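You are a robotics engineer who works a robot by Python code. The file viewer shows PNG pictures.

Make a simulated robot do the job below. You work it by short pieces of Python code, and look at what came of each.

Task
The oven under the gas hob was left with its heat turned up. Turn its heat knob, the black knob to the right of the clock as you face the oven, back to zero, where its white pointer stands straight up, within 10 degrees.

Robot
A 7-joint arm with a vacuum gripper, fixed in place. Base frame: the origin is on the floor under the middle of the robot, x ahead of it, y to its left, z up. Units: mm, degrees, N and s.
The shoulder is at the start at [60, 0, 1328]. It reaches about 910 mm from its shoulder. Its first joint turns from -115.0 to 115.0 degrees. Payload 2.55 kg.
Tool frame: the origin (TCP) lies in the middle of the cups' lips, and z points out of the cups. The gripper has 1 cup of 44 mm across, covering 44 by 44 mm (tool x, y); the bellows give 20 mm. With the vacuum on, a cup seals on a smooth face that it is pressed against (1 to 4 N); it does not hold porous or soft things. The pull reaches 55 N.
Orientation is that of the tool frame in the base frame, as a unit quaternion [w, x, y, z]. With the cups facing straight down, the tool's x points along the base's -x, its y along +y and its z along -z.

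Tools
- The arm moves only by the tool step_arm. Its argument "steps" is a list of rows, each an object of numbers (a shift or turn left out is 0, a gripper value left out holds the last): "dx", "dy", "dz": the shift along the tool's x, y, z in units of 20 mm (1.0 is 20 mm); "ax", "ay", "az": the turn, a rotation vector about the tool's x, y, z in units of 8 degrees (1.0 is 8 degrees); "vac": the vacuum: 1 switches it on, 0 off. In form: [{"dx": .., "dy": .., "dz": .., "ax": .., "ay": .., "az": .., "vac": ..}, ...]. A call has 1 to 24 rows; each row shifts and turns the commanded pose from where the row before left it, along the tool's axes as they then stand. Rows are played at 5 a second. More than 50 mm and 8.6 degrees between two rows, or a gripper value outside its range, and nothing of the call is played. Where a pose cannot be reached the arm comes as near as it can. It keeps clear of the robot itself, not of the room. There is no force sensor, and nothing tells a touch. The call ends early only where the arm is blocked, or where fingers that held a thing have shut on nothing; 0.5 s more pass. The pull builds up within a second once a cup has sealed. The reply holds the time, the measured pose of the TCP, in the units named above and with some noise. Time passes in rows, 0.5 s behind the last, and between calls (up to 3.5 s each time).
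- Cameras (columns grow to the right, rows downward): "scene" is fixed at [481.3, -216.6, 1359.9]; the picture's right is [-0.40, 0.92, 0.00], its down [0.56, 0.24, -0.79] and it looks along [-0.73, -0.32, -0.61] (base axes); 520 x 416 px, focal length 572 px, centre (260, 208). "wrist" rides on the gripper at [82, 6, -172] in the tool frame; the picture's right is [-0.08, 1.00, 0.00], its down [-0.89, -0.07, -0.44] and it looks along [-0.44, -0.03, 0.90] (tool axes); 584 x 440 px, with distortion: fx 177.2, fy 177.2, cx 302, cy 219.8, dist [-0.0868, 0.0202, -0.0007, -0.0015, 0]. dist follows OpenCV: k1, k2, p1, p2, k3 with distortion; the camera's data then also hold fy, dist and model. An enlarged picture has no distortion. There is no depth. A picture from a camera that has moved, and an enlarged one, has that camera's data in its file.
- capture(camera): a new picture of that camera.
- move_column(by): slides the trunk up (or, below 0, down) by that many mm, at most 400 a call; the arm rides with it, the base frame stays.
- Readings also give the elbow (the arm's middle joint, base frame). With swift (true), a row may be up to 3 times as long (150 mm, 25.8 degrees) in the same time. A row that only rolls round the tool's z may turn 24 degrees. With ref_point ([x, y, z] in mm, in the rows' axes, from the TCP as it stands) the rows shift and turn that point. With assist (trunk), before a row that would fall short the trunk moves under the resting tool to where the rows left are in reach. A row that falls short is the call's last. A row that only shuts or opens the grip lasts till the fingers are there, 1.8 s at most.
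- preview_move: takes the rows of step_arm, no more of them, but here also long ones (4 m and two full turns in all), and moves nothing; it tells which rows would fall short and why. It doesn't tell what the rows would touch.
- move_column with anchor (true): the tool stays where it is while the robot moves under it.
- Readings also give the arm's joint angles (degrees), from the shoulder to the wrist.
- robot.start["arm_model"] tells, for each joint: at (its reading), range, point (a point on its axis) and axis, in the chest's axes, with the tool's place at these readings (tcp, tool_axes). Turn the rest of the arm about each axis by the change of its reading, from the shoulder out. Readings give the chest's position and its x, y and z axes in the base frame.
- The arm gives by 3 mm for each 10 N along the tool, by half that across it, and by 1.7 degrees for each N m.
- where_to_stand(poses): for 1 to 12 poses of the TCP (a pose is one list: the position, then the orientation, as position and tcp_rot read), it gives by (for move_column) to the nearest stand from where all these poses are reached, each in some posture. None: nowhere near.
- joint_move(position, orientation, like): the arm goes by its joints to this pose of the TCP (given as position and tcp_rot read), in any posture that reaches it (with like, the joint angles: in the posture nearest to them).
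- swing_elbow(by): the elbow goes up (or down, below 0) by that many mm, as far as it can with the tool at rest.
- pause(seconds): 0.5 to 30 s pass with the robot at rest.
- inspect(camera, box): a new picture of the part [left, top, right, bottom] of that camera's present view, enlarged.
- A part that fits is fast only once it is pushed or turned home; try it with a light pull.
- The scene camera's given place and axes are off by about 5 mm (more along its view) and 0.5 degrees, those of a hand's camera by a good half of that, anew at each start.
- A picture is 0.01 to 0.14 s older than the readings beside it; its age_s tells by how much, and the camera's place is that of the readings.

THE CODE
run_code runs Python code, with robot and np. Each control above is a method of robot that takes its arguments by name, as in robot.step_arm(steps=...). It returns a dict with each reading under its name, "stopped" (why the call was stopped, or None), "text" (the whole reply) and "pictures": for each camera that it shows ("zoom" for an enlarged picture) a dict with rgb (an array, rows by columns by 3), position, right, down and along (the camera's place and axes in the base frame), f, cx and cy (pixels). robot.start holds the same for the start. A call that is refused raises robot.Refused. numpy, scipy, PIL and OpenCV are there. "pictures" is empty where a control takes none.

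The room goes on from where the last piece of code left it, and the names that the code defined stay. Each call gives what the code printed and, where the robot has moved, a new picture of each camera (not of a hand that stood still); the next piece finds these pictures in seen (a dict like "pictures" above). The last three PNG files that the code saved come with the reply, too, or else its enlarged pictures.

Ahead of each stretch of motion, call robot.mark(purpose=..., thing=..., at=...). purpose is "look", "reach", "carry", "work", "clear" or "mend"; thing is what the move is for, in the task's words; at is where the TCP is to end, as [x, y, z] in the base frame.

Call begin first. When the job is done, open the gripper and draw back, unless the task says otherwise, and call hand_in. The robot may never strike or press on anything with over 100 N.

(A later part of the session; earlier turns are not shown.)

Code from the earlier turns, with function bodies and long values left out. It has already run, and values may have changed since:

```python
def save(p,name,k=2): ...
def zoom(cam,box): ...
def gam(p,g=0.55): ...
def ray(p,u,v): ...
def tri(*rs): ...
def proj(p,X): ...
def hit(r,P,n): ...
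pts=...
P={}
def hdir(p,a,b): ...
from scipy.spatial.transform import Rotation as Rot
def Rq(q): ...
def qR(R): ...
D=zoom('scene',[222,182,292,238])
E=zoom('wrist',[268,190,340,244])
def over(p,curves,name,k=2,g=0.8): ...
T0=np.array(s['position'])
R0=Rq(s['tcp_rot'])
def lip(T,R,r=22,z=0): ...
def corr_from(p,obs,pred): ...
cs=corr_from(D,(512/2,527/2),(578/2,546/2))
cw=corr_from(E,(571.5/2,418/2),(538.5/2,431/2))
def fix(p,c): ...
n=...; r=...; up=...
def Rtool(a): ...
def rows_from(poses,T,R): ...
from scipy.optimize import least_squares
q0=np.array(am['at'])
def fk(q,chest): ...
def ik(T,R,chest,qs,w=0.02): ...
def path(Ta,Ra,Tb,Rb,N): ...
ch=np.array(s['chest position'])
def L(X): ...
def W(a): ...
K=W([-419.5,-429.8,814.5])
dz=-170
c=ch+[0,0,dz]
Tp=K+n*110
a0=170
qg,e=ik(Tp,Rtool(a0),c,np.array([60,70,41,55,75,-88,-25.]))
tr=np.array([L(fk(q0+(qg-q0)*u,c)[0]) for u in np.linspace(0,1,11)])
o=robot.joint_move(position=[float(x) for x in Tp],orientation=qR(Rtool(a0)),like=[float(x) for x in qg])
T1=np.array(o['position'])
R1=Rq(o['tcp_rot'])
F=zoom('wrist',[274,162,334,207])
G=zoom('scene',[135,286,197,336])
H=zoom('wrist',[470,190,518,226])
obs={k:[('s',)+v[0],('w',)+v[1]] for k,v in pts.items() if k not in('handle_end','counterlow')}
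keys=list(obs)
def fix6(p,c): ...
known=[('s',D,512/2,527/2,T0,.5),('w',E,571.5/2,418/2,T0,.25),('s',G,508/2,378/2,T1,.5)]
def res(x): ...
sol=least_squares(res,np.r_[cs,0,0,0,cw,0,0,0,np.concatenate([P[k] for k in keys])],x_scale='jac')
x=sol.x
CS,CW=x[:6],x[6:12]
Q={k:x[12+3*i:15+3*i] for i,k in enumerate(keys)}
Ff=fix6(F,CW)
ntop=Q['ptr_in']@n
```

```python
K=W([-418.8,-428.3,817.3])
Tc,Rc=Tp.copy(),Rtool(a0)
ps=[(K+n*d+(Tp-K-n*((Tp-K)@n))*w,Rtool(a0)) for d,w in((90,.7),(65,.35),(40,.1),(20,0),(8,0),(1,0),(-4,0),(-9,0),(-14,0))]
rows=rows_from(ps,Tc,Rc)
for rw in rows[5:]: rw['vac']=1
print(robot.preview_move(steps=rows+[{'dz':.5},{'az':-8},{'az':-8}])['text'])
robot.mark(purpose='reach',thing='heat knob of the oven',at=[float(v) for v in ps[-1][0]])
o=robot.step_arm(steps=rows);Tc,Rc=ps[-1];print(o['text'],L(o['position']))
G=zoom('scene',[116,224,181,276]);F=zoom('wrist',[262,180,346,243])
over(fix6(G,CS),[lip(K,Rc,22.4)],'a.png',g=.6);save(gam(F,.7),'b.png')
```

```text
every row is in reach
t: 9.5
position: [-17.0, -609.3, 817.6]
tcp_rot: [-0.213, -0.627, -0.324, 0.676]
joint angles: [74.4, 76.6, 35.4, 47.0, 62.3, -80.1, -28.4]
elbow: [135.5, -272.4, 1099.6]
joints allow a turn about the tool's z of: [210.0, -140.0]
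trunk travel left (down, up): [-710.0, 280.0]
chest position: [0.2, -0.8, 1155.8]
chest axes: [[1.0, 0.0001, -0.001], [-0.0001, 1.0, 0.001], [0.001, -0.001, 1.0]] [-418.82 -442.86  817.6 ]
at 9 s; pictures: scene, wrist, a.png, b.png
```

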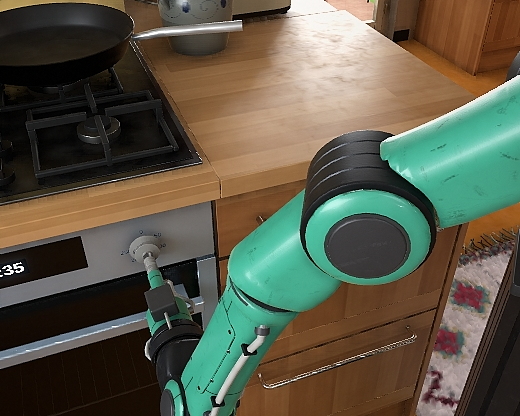

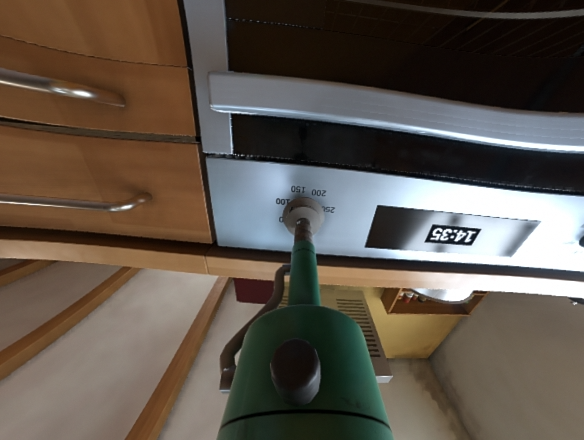

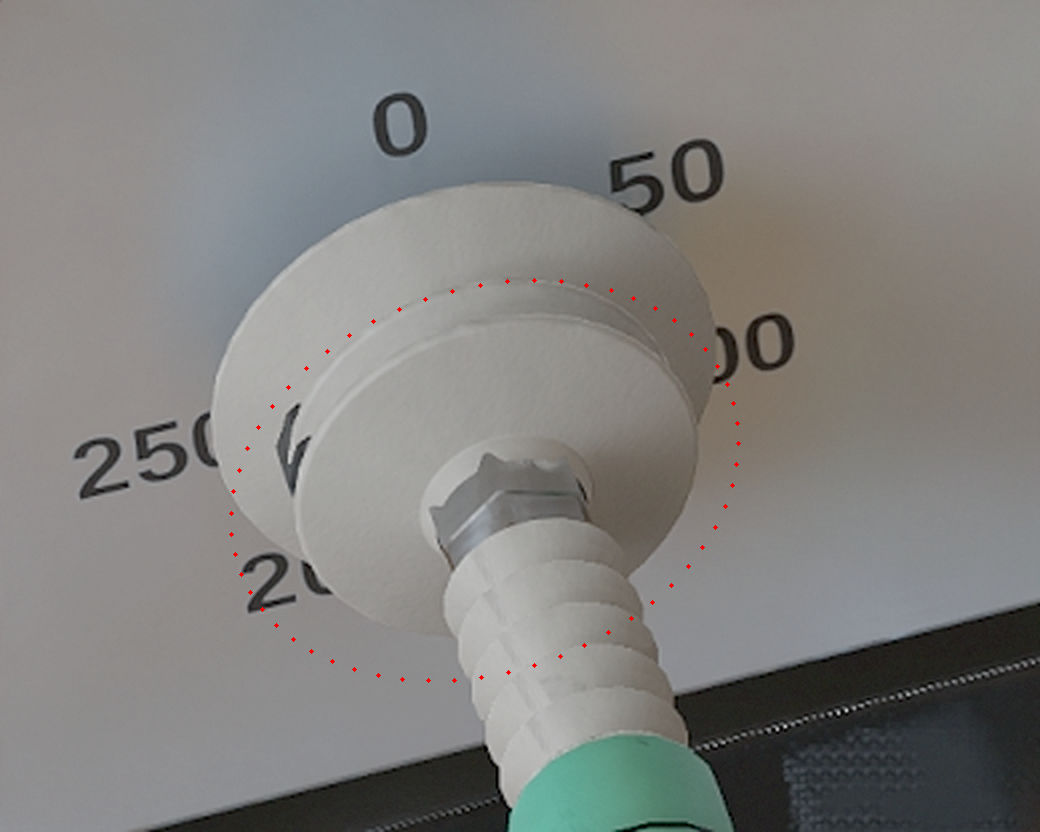

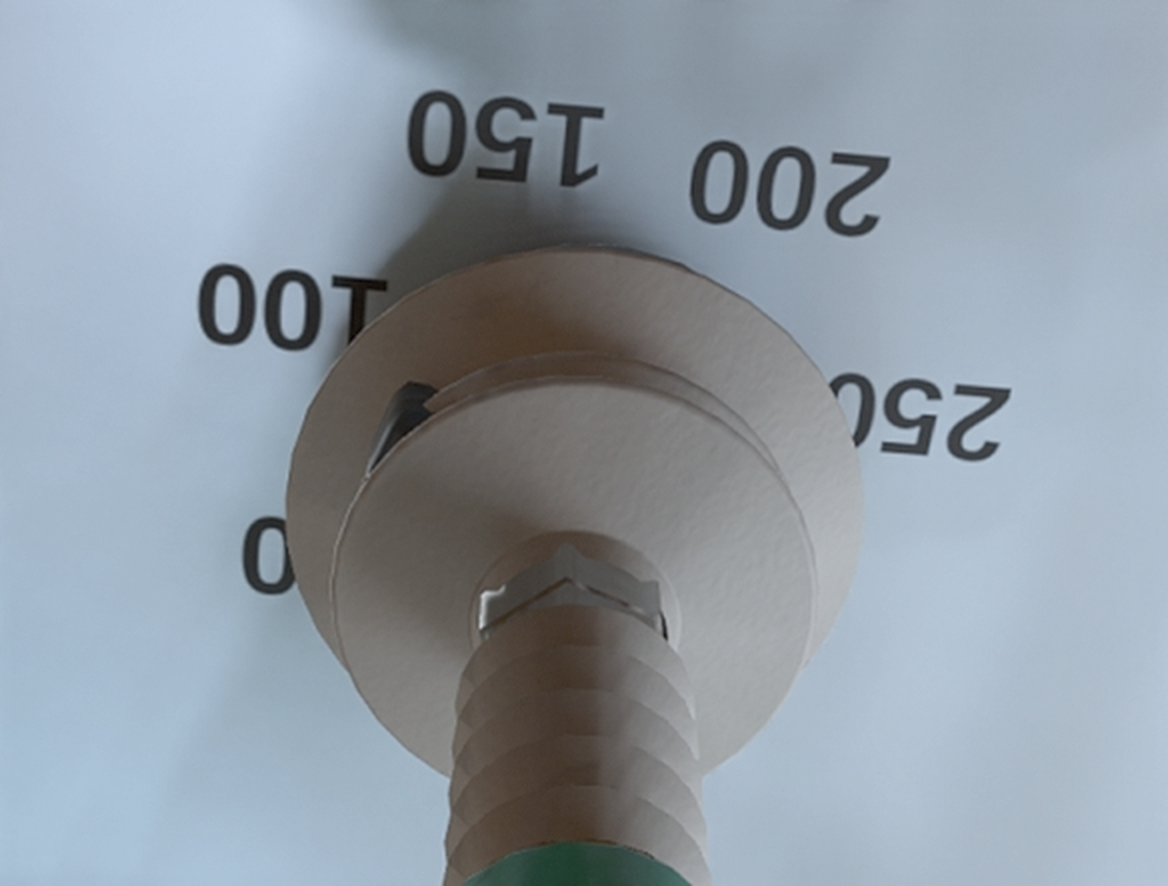

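```python
E2=zoom('wrist',[268,190,340,244])
T2=np.array(o['position']);R2=Rq(o['tcp_rot'])
over(fix6(E2,CW),[lip(T2,R2,22.4)],'a.png');over(fix6(E,CW),[lip(T0,R0,22.4)],'b.png');over(fix6(G,CS),[lip(T2,R2,22.4)],'c.png')
```

```text
at 9 s; pictures: a.png, b.png, c.png
```

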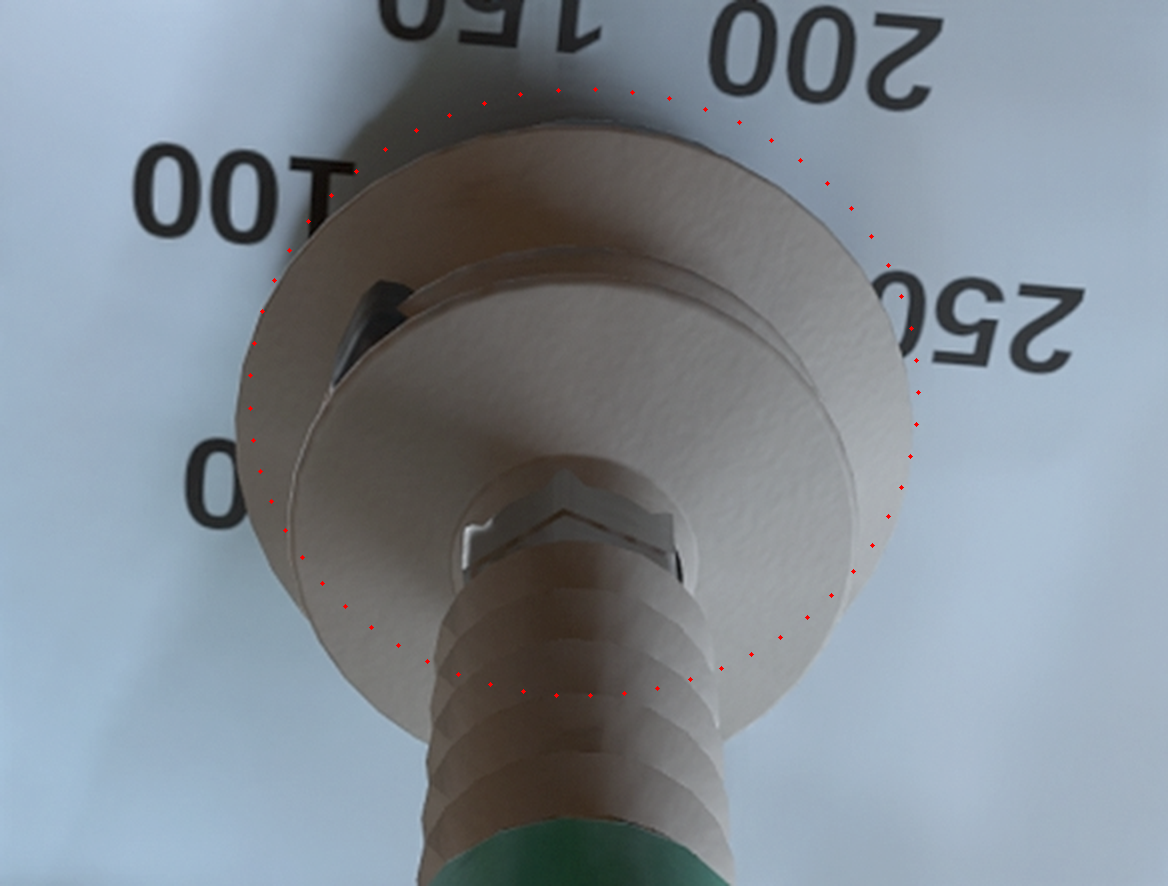

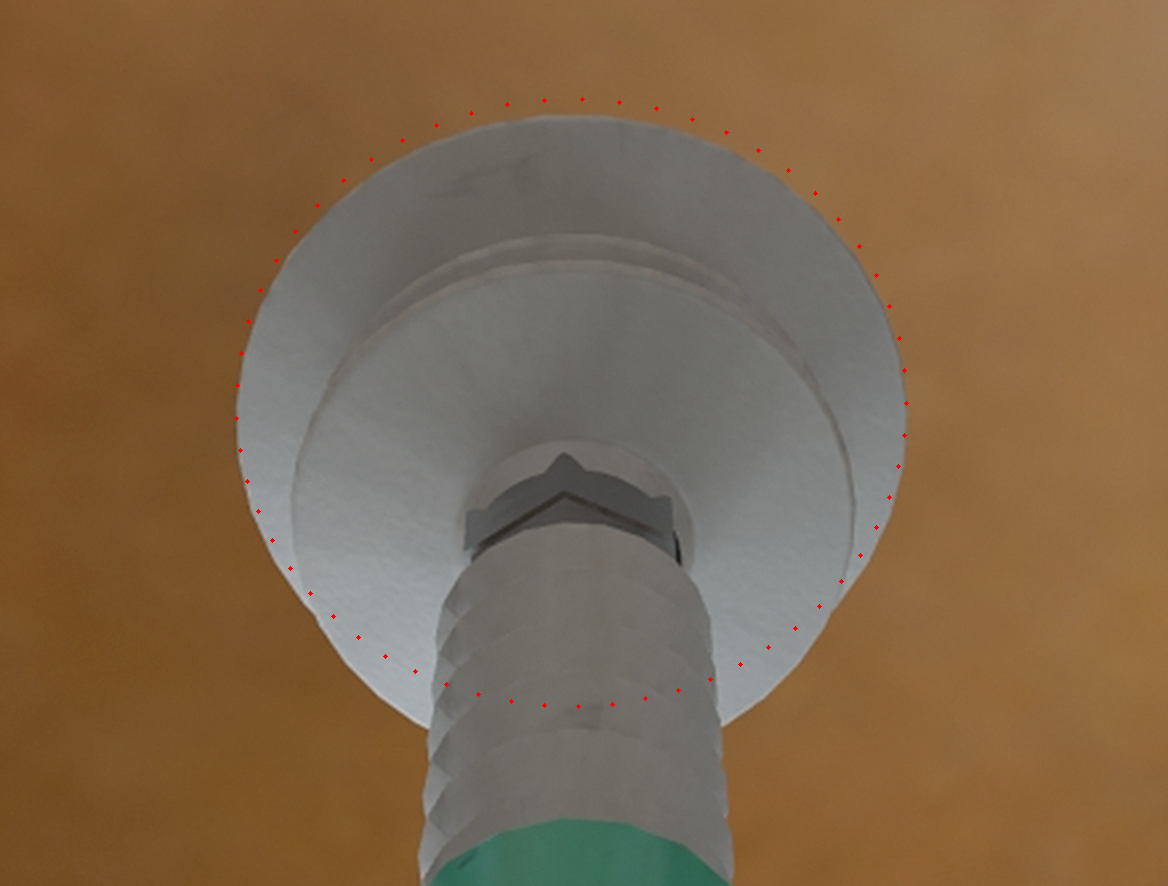

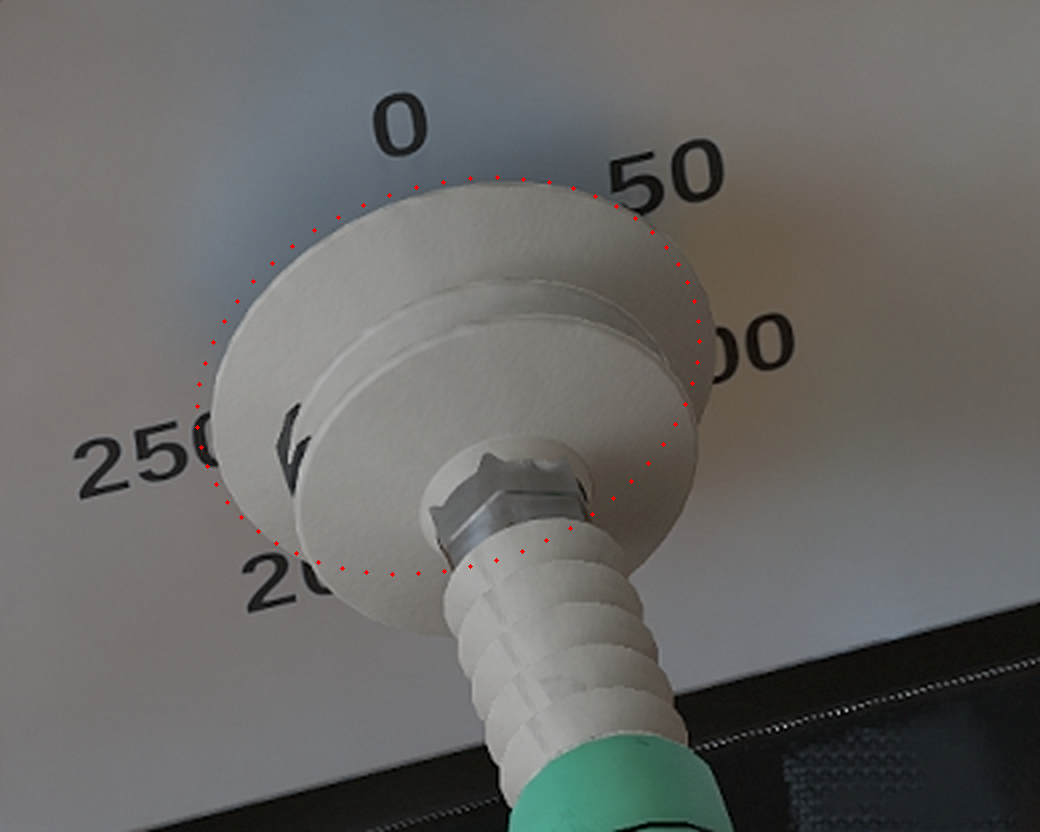

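```python
ps=[(K+n*d,Rtool(a0)) for d in(-18.5,-23)]
robot.mark(purpose='work',thing='heat knob of the oven',at=[float(v) for v in ps[-1][0]])
o=robot.step_arm(steps=rows_from(ps,Tc,Rc));Tc,Rc=ps[-1];print(o['text'],L(o['position']))
def look():
    global G,F
    G=zoom('scene',[116,224,181,276]);F=zoom('wrist',[268,190,340,244])
    save(gam(G,.6),'a.png');save(gam(F,.7),'b.png')
look()
```

```text
t: 10.2
position: [-22.0, -615.2, 817.6]
tcp_rot: [-0.213, -0.626, -0.325, 0.676]
joint angles: [75.3, 77.3, 34.7, 46.2, 61.5, -79.5, -28.9]
elbow: [133.2, -276.2, 1099.4]
joints allow a turn about the tool's z of: [210.0, -140.0]
trunk travel left (down, up): [-710.0, 280.0]
chest position: [0.3, -0.6, 1155.7]
chest axes: [[1.0, 0.0002, -0.0011], [-0.0002, 1.0, 0.0009], [0.0011, -0.0009, 1.0]] [-419.46 -450.57  817.6 ]
at 10 s; pictures: scene, wrist, a.png, b.png
```

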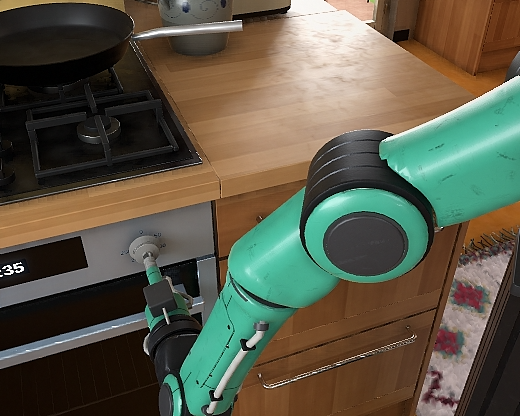

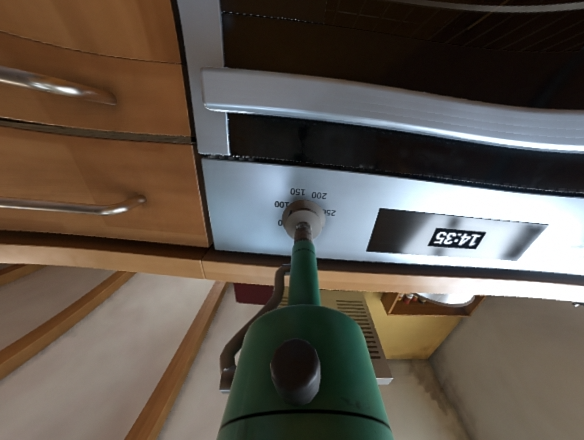

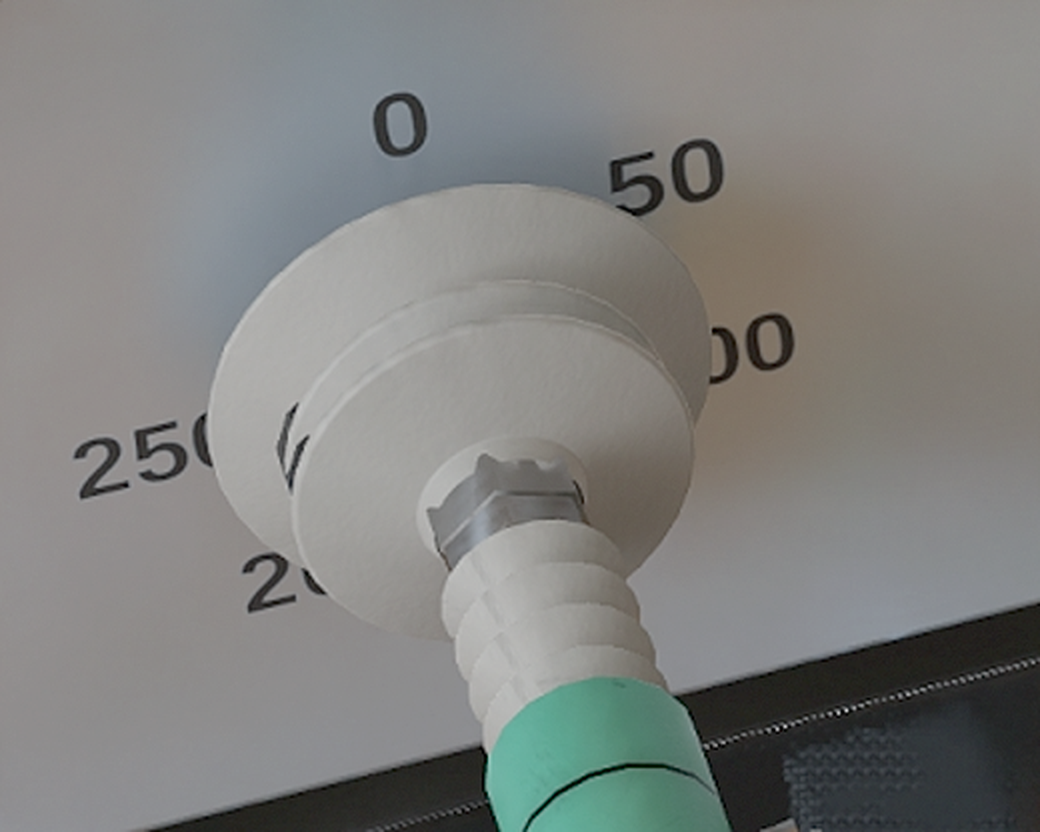

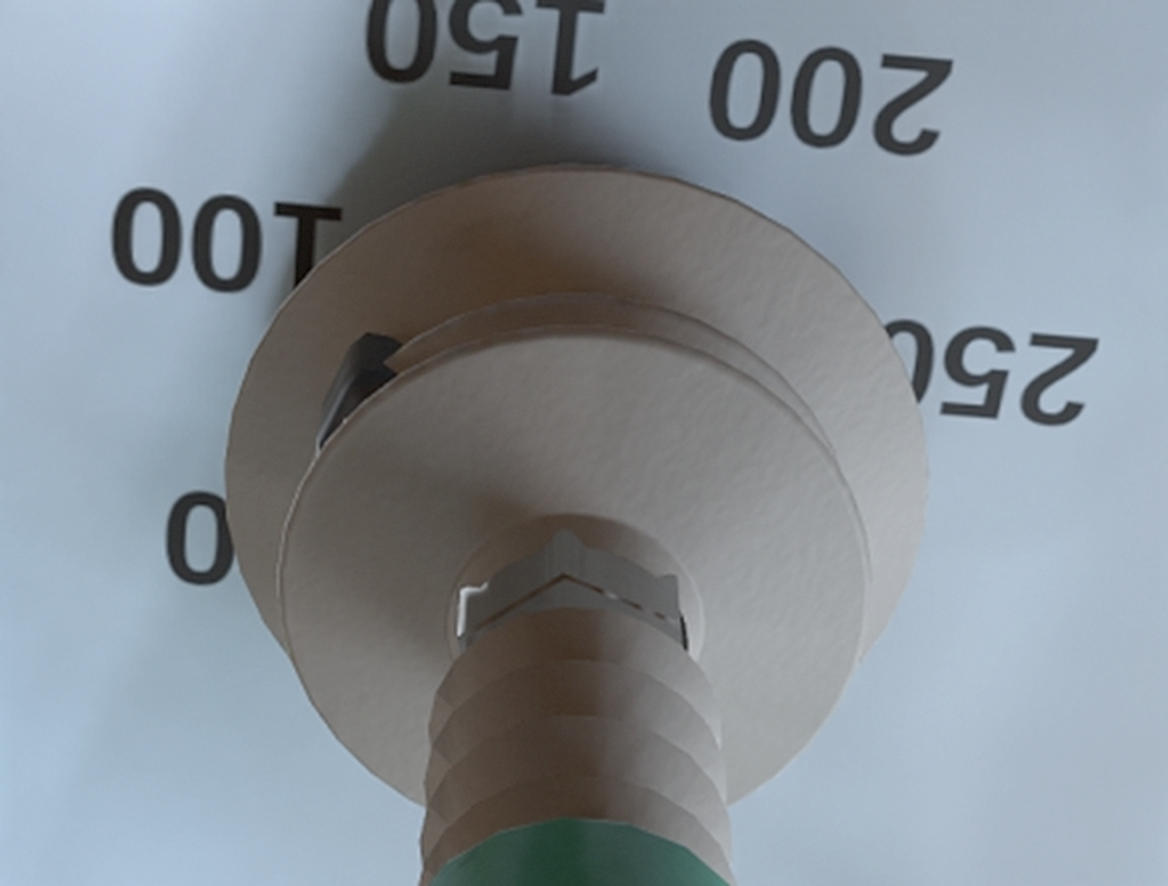

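```python
ps=[(Tc,Rtool(a0-a)) for a in(6,15,24)]
robot.mark(purpose='work',thing='heat knob of the oven',at=[float(v) for v in Tc])
o=robot.step_arm(steps=rows_from(ps,Tc,Rc));Tc,Rc=ps[-1];print(o['text'],L(o['position']))
look()
```

```text
t: 11.2
position: [-22.1, -614.7, 815.8]
tcp_rot: [-0.069, -0.544, -0.453, 0.703]
joint angles: [75.5, 78.1, 32.2, 48.9, 60.9, -79.5, -52.1]
elbow: [132.8, -277.5, 1100.2]
joints allow a turn about the tool's z of: [230.0, -120.0]
trunk travel left (down, up): [-710.0, 280.0]
chest position: [0.4, -0.7, 1155.7]
chest axes: [[1.0, 0.0001, -0.0012], [-0.0001, 1.0, 0.0009], [0.0012, -0.0009, 1.0]] [-419.03 -450.29  815.8 ]
at 11 s; pictures: scene, wrist, a.png, b.png
```

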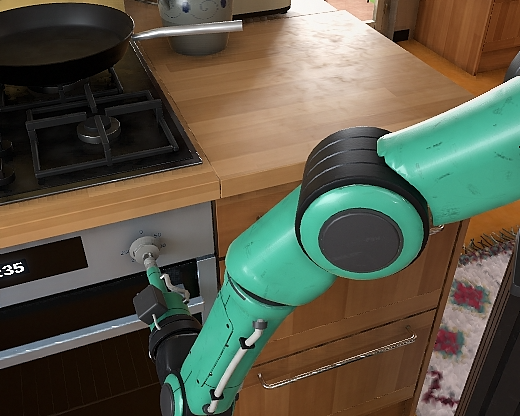

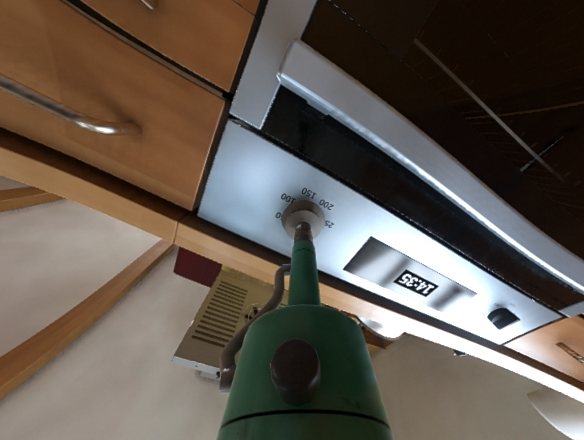

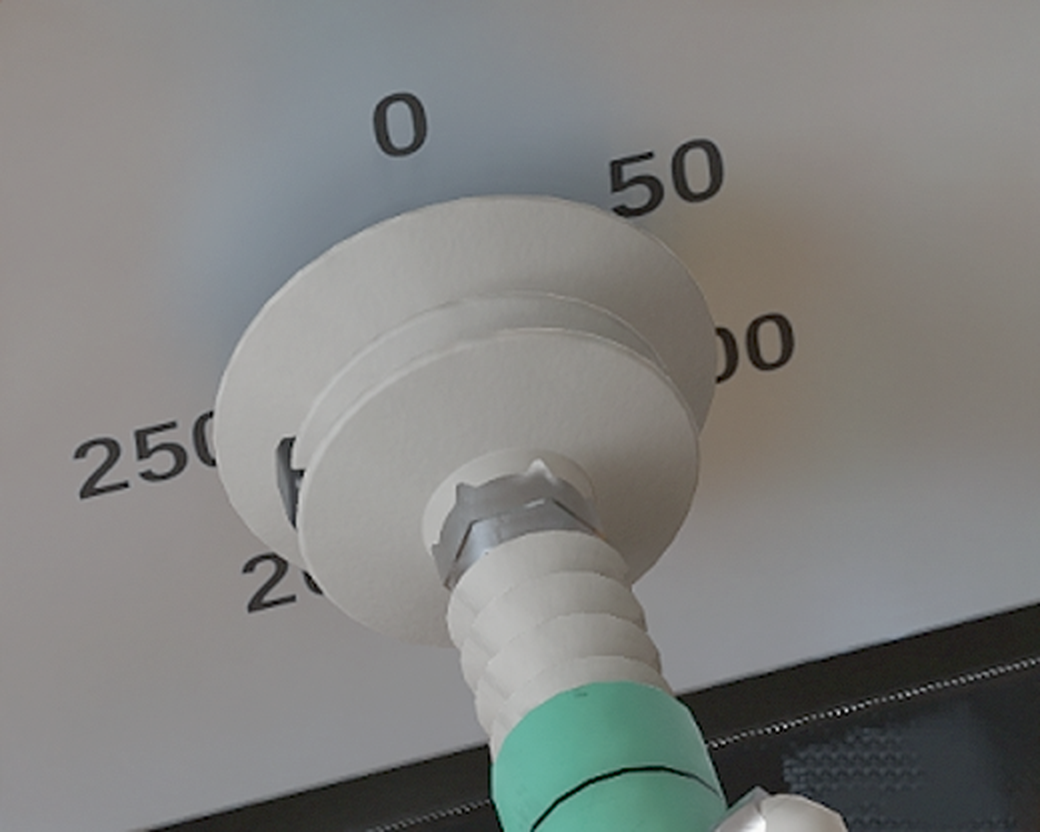

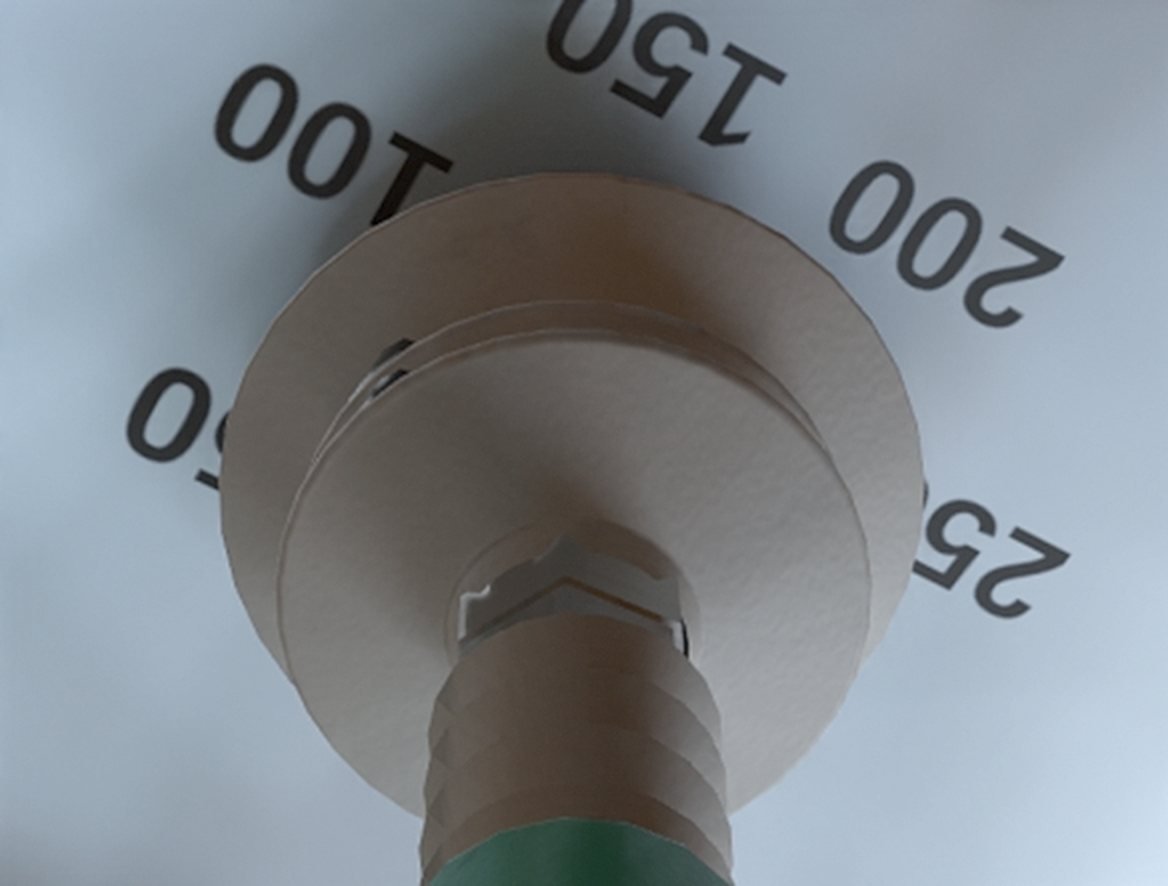

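```python
def clock(p,u,v,nn=-436,cen=None):
    X=L(hit(ray(p,u/2,v/2),n*nn,n))-L(K if cen is None else cen);return np.round([np.degrees(np.arctan2(X[0],X[2])),np.hypot(X[0],X[2])],1)
Gs=fix6(G,CS)
print('scene before',clock(Gs,290,407),clock(Gs,278,450),'after',clock(Gs,283,438),clock(Gs,277,483))
print('wrist before',clock(fix6(E2,CW),381,281),'after',clock(fix6(F,CW),404,339))
def bar(a,nn):
    u=up*np.cos(np.radians(a))+r*np.sin(np.radians(a));v=np.cross(u,n);c=K+n*(nn-K@n)
    return [c+u*t+v*w for t in np.linspace(-16.5,16.5,12) for w in(-4.3,4.3)]
over(Gs,[bar(95,-436)],'a.png',g=.6);over(fix6(F,CW),[bar(95,-436)],'b.png',g=.6);over(fix6(E2,CW),[bar(109.5,-436)],'c.png',g=.6)
```

```text
scene before [-63.6  16.6] [-80.1  16.8] after [-75.5  16.4] [-92.7  17.1]
wrist before [127.   17.4] after [109.3  17.2]
at 11 s; pictures: a.png, b.png, c.png
```

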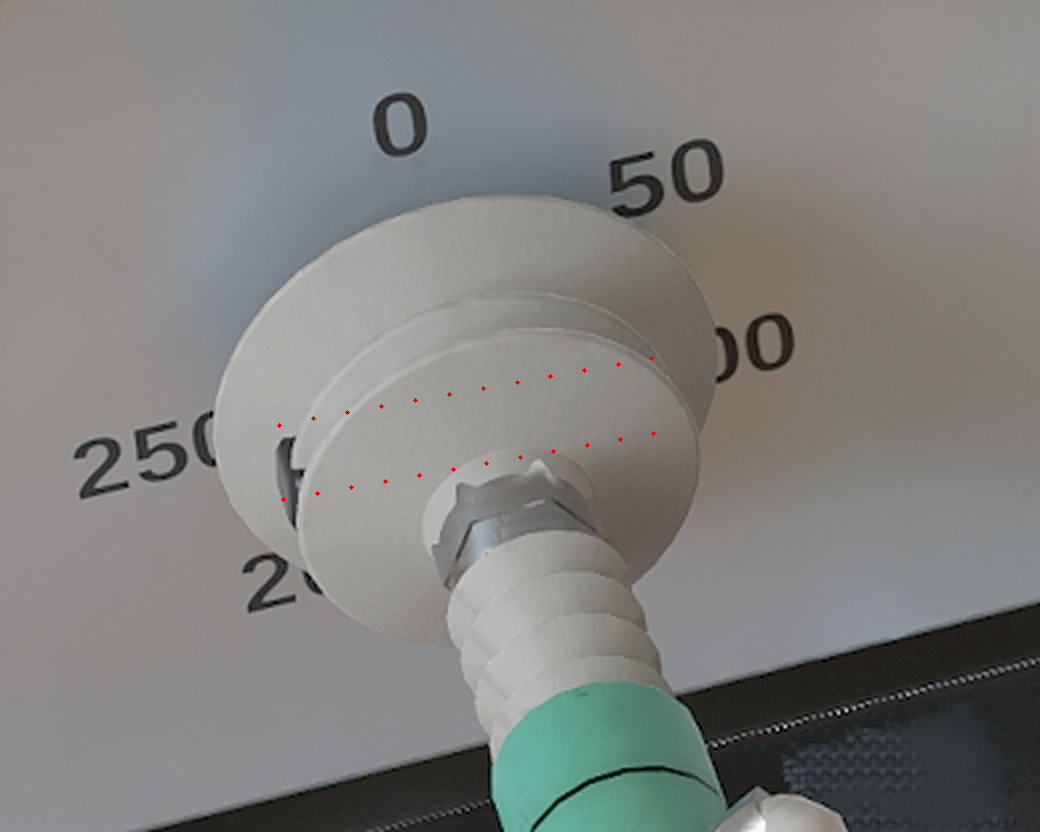

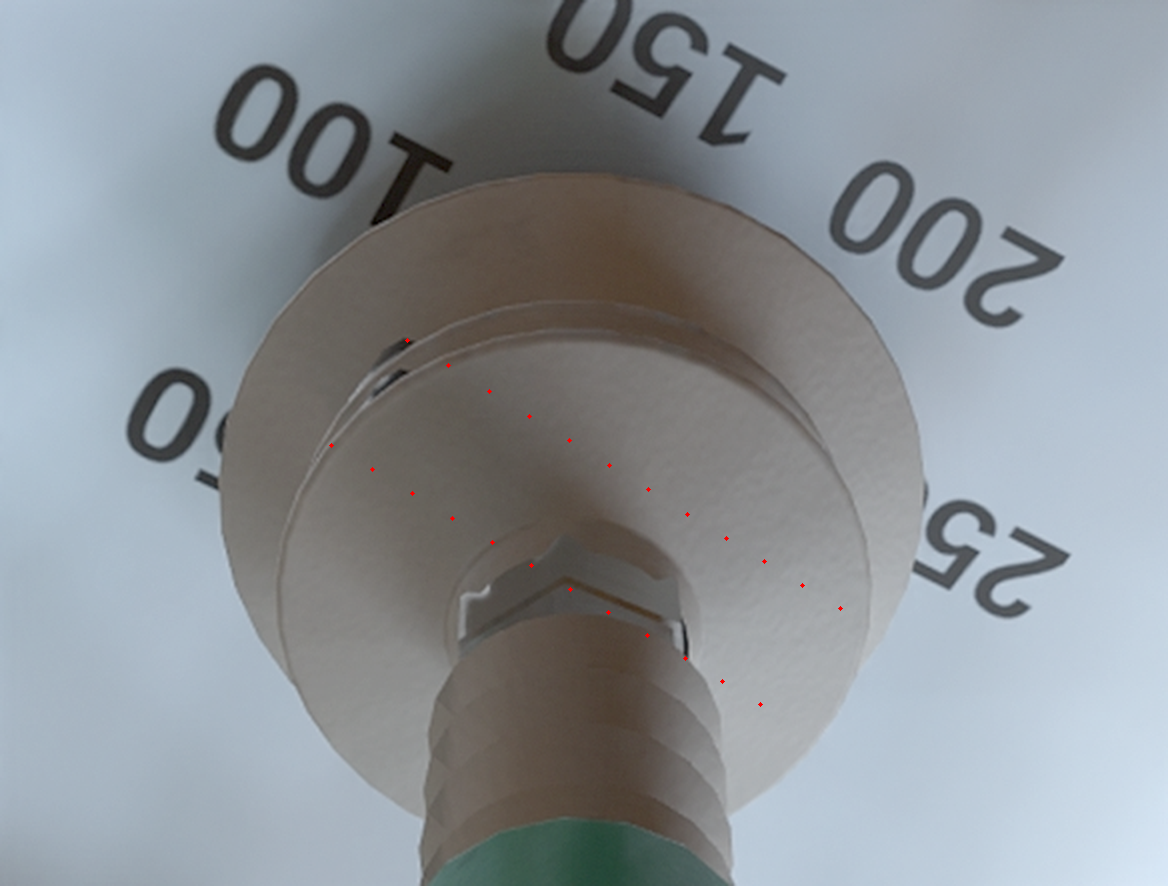

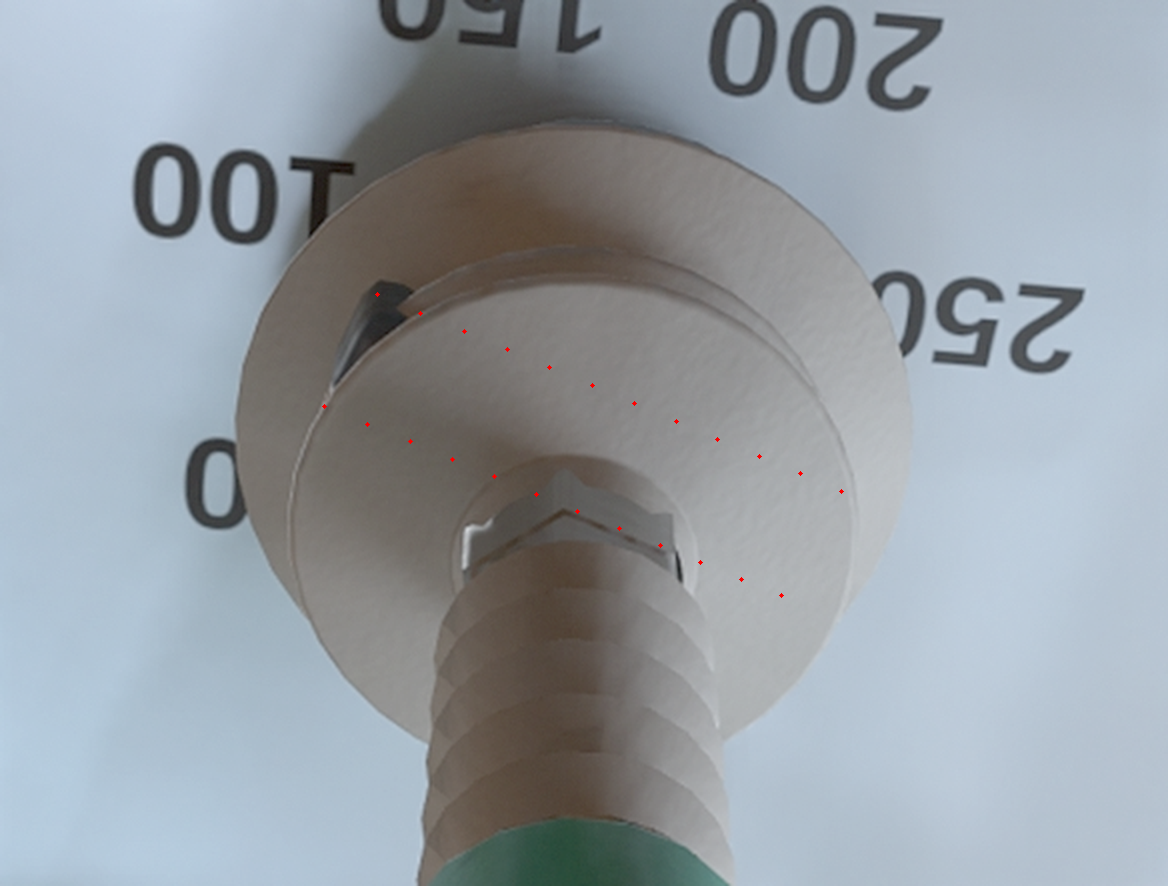

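```python
ac=a0-24
Kc=K+up*0.4
ps=[(Kc-n*29,Rtool(ac)),(Kc-n*33.5,Rtool(ac-2))]+[(Kc-n*34,Rtool(ac-a)) for a in(8,16,24,32,40)]
robot.mark(purpose='work',thing='heat knob of the oven',at=[float(v) for v in ps[-1][0]])
o=robot.step_arm(steps=rows_from(ps,Tc,Rc));Tc,Rc=ps[-1];ac-=40;print(o['text'],L(o['position']))
look()
over(fix6(G,CS),[bar(55,-436)],'a.png',g=.6);over(fix6(F,CW),[bar(55,-436)],'b.png',g=.6)
```

```text
t: 12.9
position: [-28.8, -622.2, 815.2]
tcp_rot: [0.178, -0.358, -0.609, 0.686]
joint angles: [76.4, 80.9, 26.8, 51.2, 60.3, -79.3, -92.1]
elbow: [126.3, -284.3, 1097.5]
joints allow a turn about the tool's z of: [270.0, -80.0]
trunk travel left (down, up): [-710.0, 280.0]
chest position: [0.7, -0.5, 1155.8]
chest axes: [[1.0, 0.0001, -0.0014], [-0.0001, 1.0, 0.0008], [0.0014, -0.0008, 1.0]] [-419.6  -460.33  815.2 ]
at 13 s; pictures: scene, wrist, a.png, b.png
```

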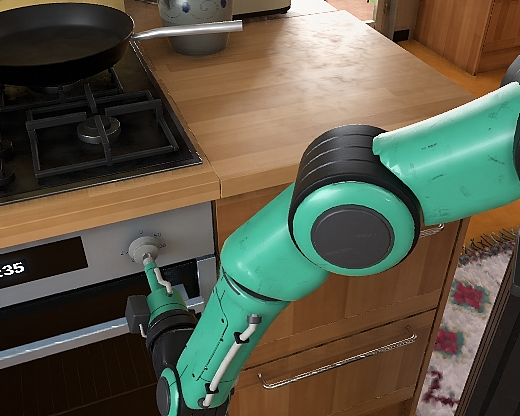

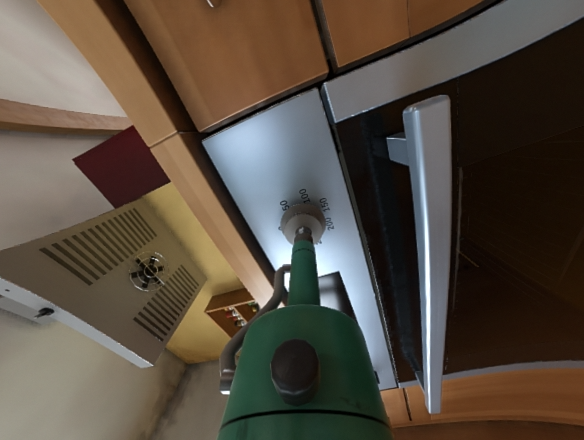

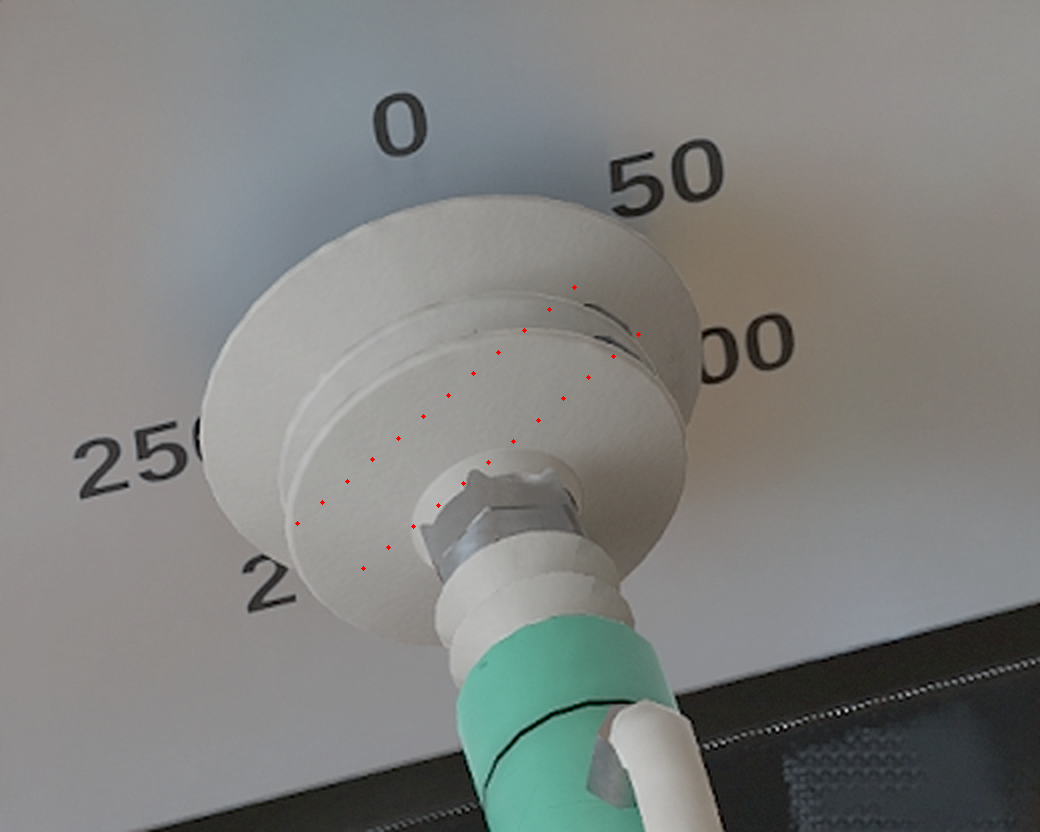

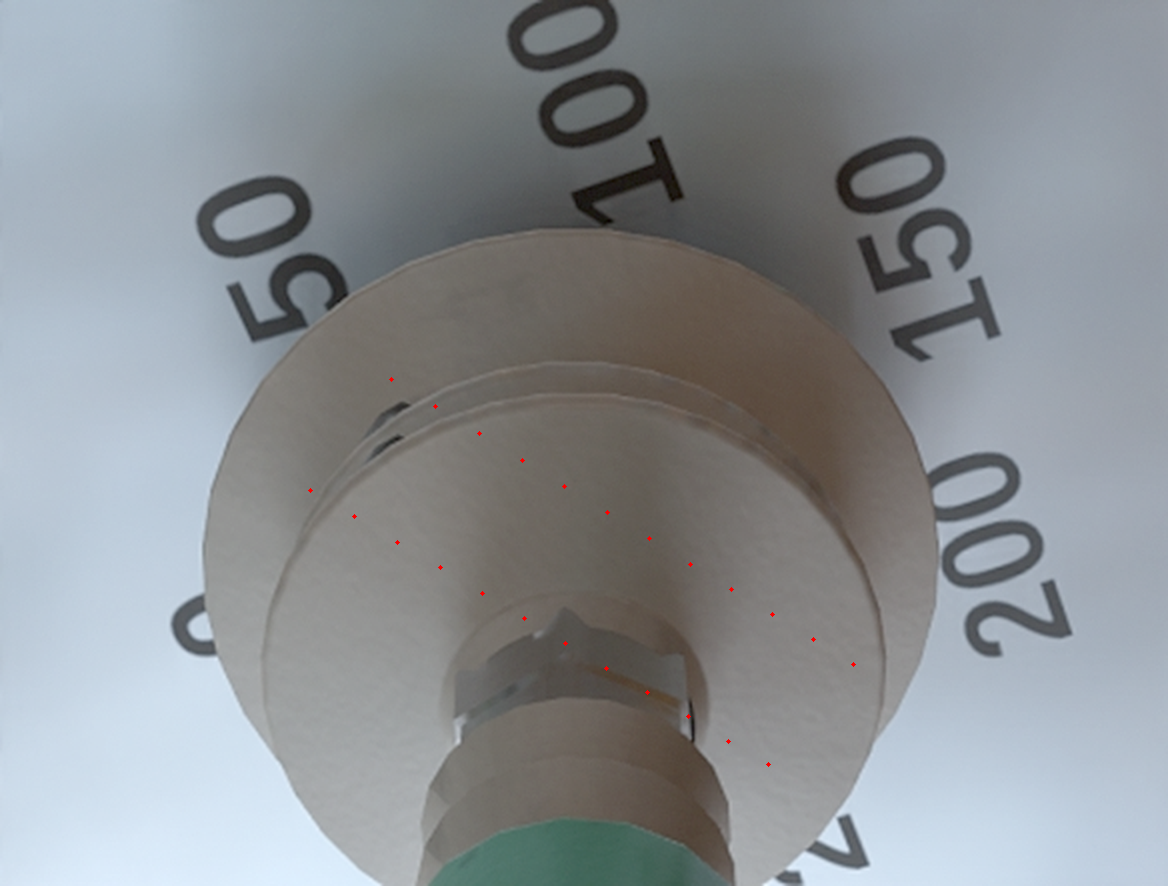

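```python
ps=[(Kc-n*34,Rtool(ac-a)) for a in(7,15,23,31,39,46,51,53)]
robot.mark(purpose='work',thing='heat knob of the oven',at=[float(v) for v in ps[-1][0]])
o=robot.step_arm(steps=rows_from(ps,Tc,Rc));Tc,Rc=ps[-1];ac-=53;print(o['text'],L(o['position']))
look()
over(fix6(G,CS),[bar(0,-436)],'a.png',g=.6);over(fix6(F,CW),[bar(0,-436)],'b.png',g=.6)
```

```text
t: 14.7
position: [-27.7, -622.0, 816.7]
tcp_rot: [-0.463, 0.049, 0.706, -0.533]
joint angles: [76.4, 82.4, 21.9, 55.7, 60.1, -79.6, -144.1]
elbow: [129.4, -287.7, 1100.4]
joints allow a turn about the tool's z of: [330.0, -30.0]
trunk travel left (down, up): [-710.0, 280.0]
chest position: [0.7, -0.8, 1155.7]
chest axes: [[1.0, 0.0001, -0.0015], [-0.0001, 1.0, 0.001], [0.0015, -0.001, 1.0]] [-420.23 -459.41  816.7 ]
at 15 s; pictures: scene, wrist, a.png, b.png
```

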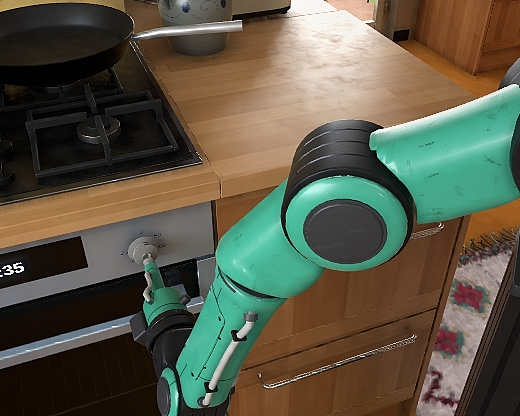

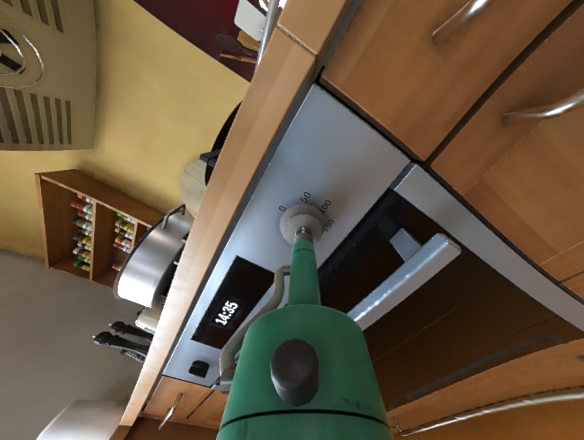

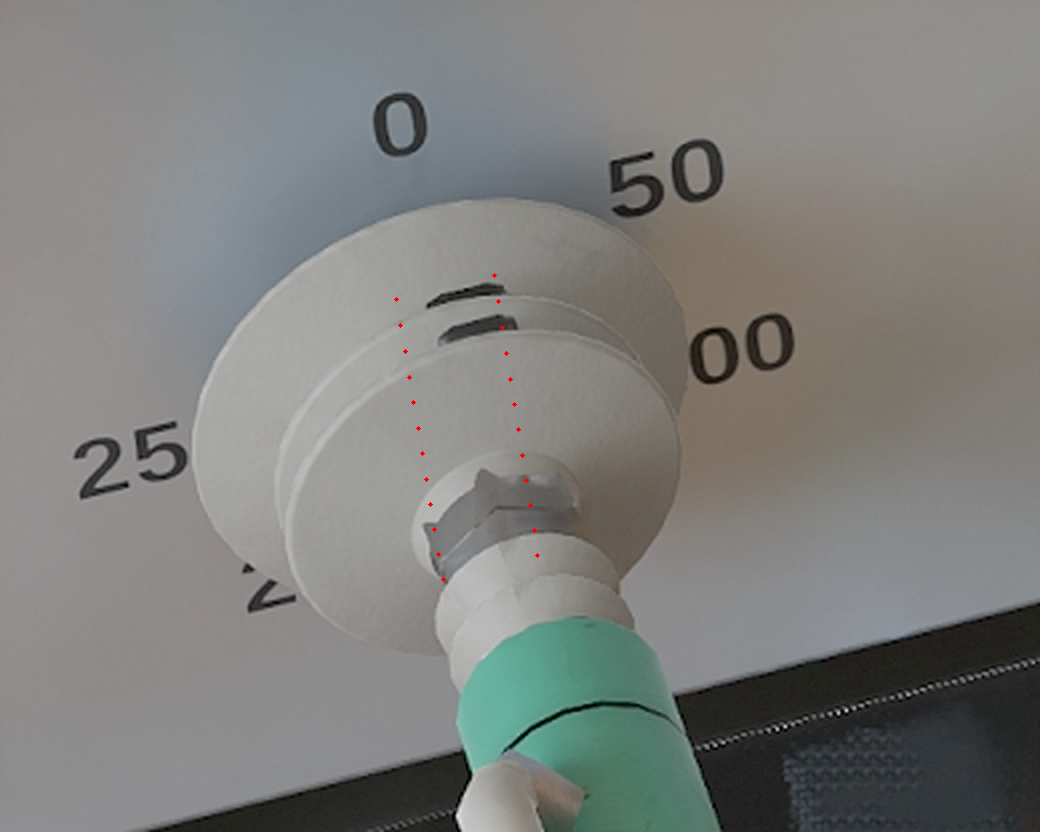

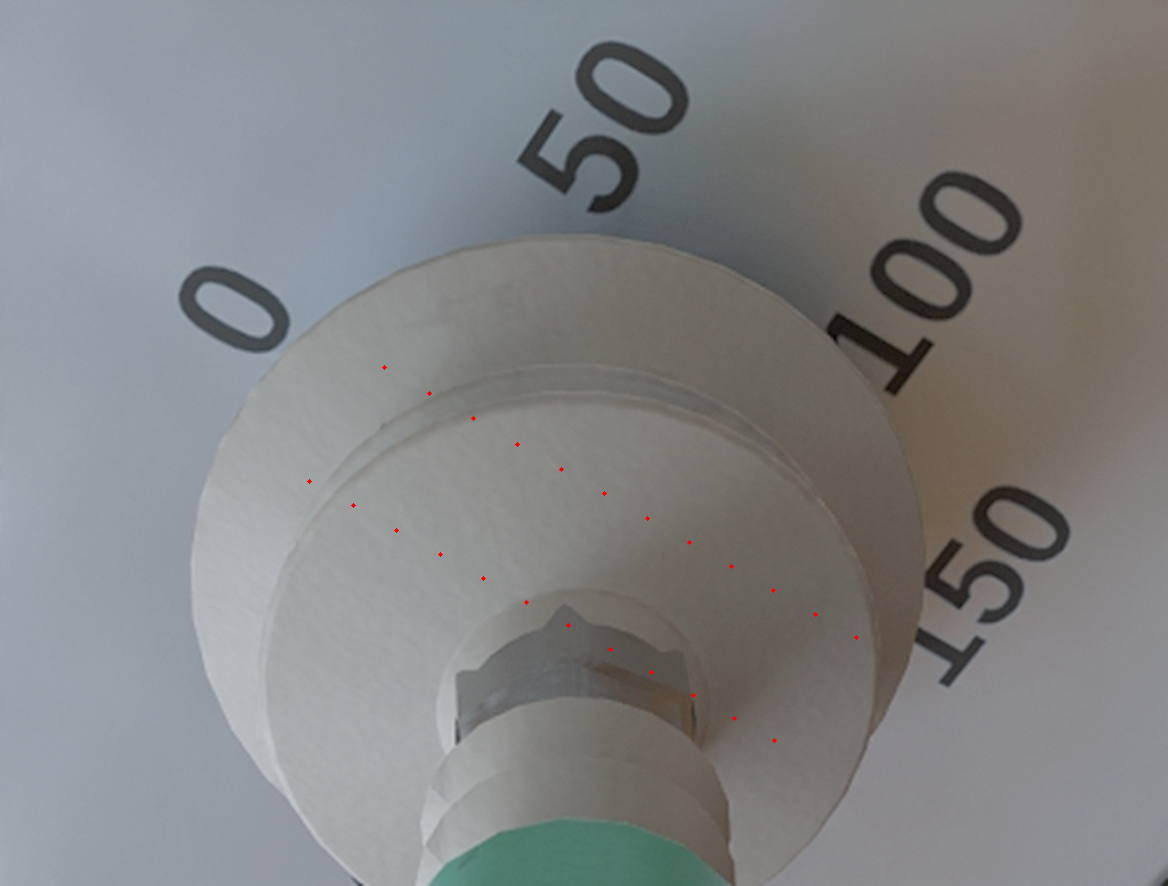

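```python
Gs=fix6(G,CS)
z0=L(hit(ray(Gs,400/2,125/2),n*-447.8,n));print('zero',z0)
for u in((466,295),(478,328)):
    X=L(hit(ray(Gs,u[0]/2,u[1]/2),K+up*16.3,up));print(X,np.degrees(np.arctan2(X[0]-z0[0],16.3)))
```

```text
zero [-419.05 -447.8   843.17]
[-417.31 -434.54  833.6 ] 6.083482996870406
[-417.3  -429.82  833.6 ] 6.112931927497052
at 15 s; pictures: none, as the robot has not moved
```

```python
ps=[(Kc-n*34,Rtool(ac-a)) for a in(3.5,6)]
robot.mark(purpose='work',thing='heat knob of the oven',at=[float(v) for v in ps[-1][0]])
o=robot.step_arm(steps=rows_from(ps,Tc,Rc));Tc,Rc=ps[-1];ac-=6;print(o['text'],L(o['position']))
look()
over(fix6(G,CS),[bar(0,-436)],'a.png',g=.6)
```

```text
t: 15.5
position: [-27.5, -621.7, 816.9]
tcp_rot: [-0.49, 0.01, 0.707, -0.509]
joint angles: [76.4, 82.6, 21.4, 56.2, 59.9, -79.7, -150.0]
elbow: [129.7, -290.7, 1100.1]
joints allow a turn about the tool's z of: [330.0, -20.0]
trunk travel left (down, up): [-710.0, 280.0]
chest position: [0.7, -0.7, 1155.7]
chest axes: [[1.0, 0.0001, -0.0014], [-0.0001, 1.0, 0.0009], [0.0014, -0.0009, 1.0]] [-420.16 -459.05  816.9 ]
at 15 s; pictures: scene, wrist, b.png, a.png
```

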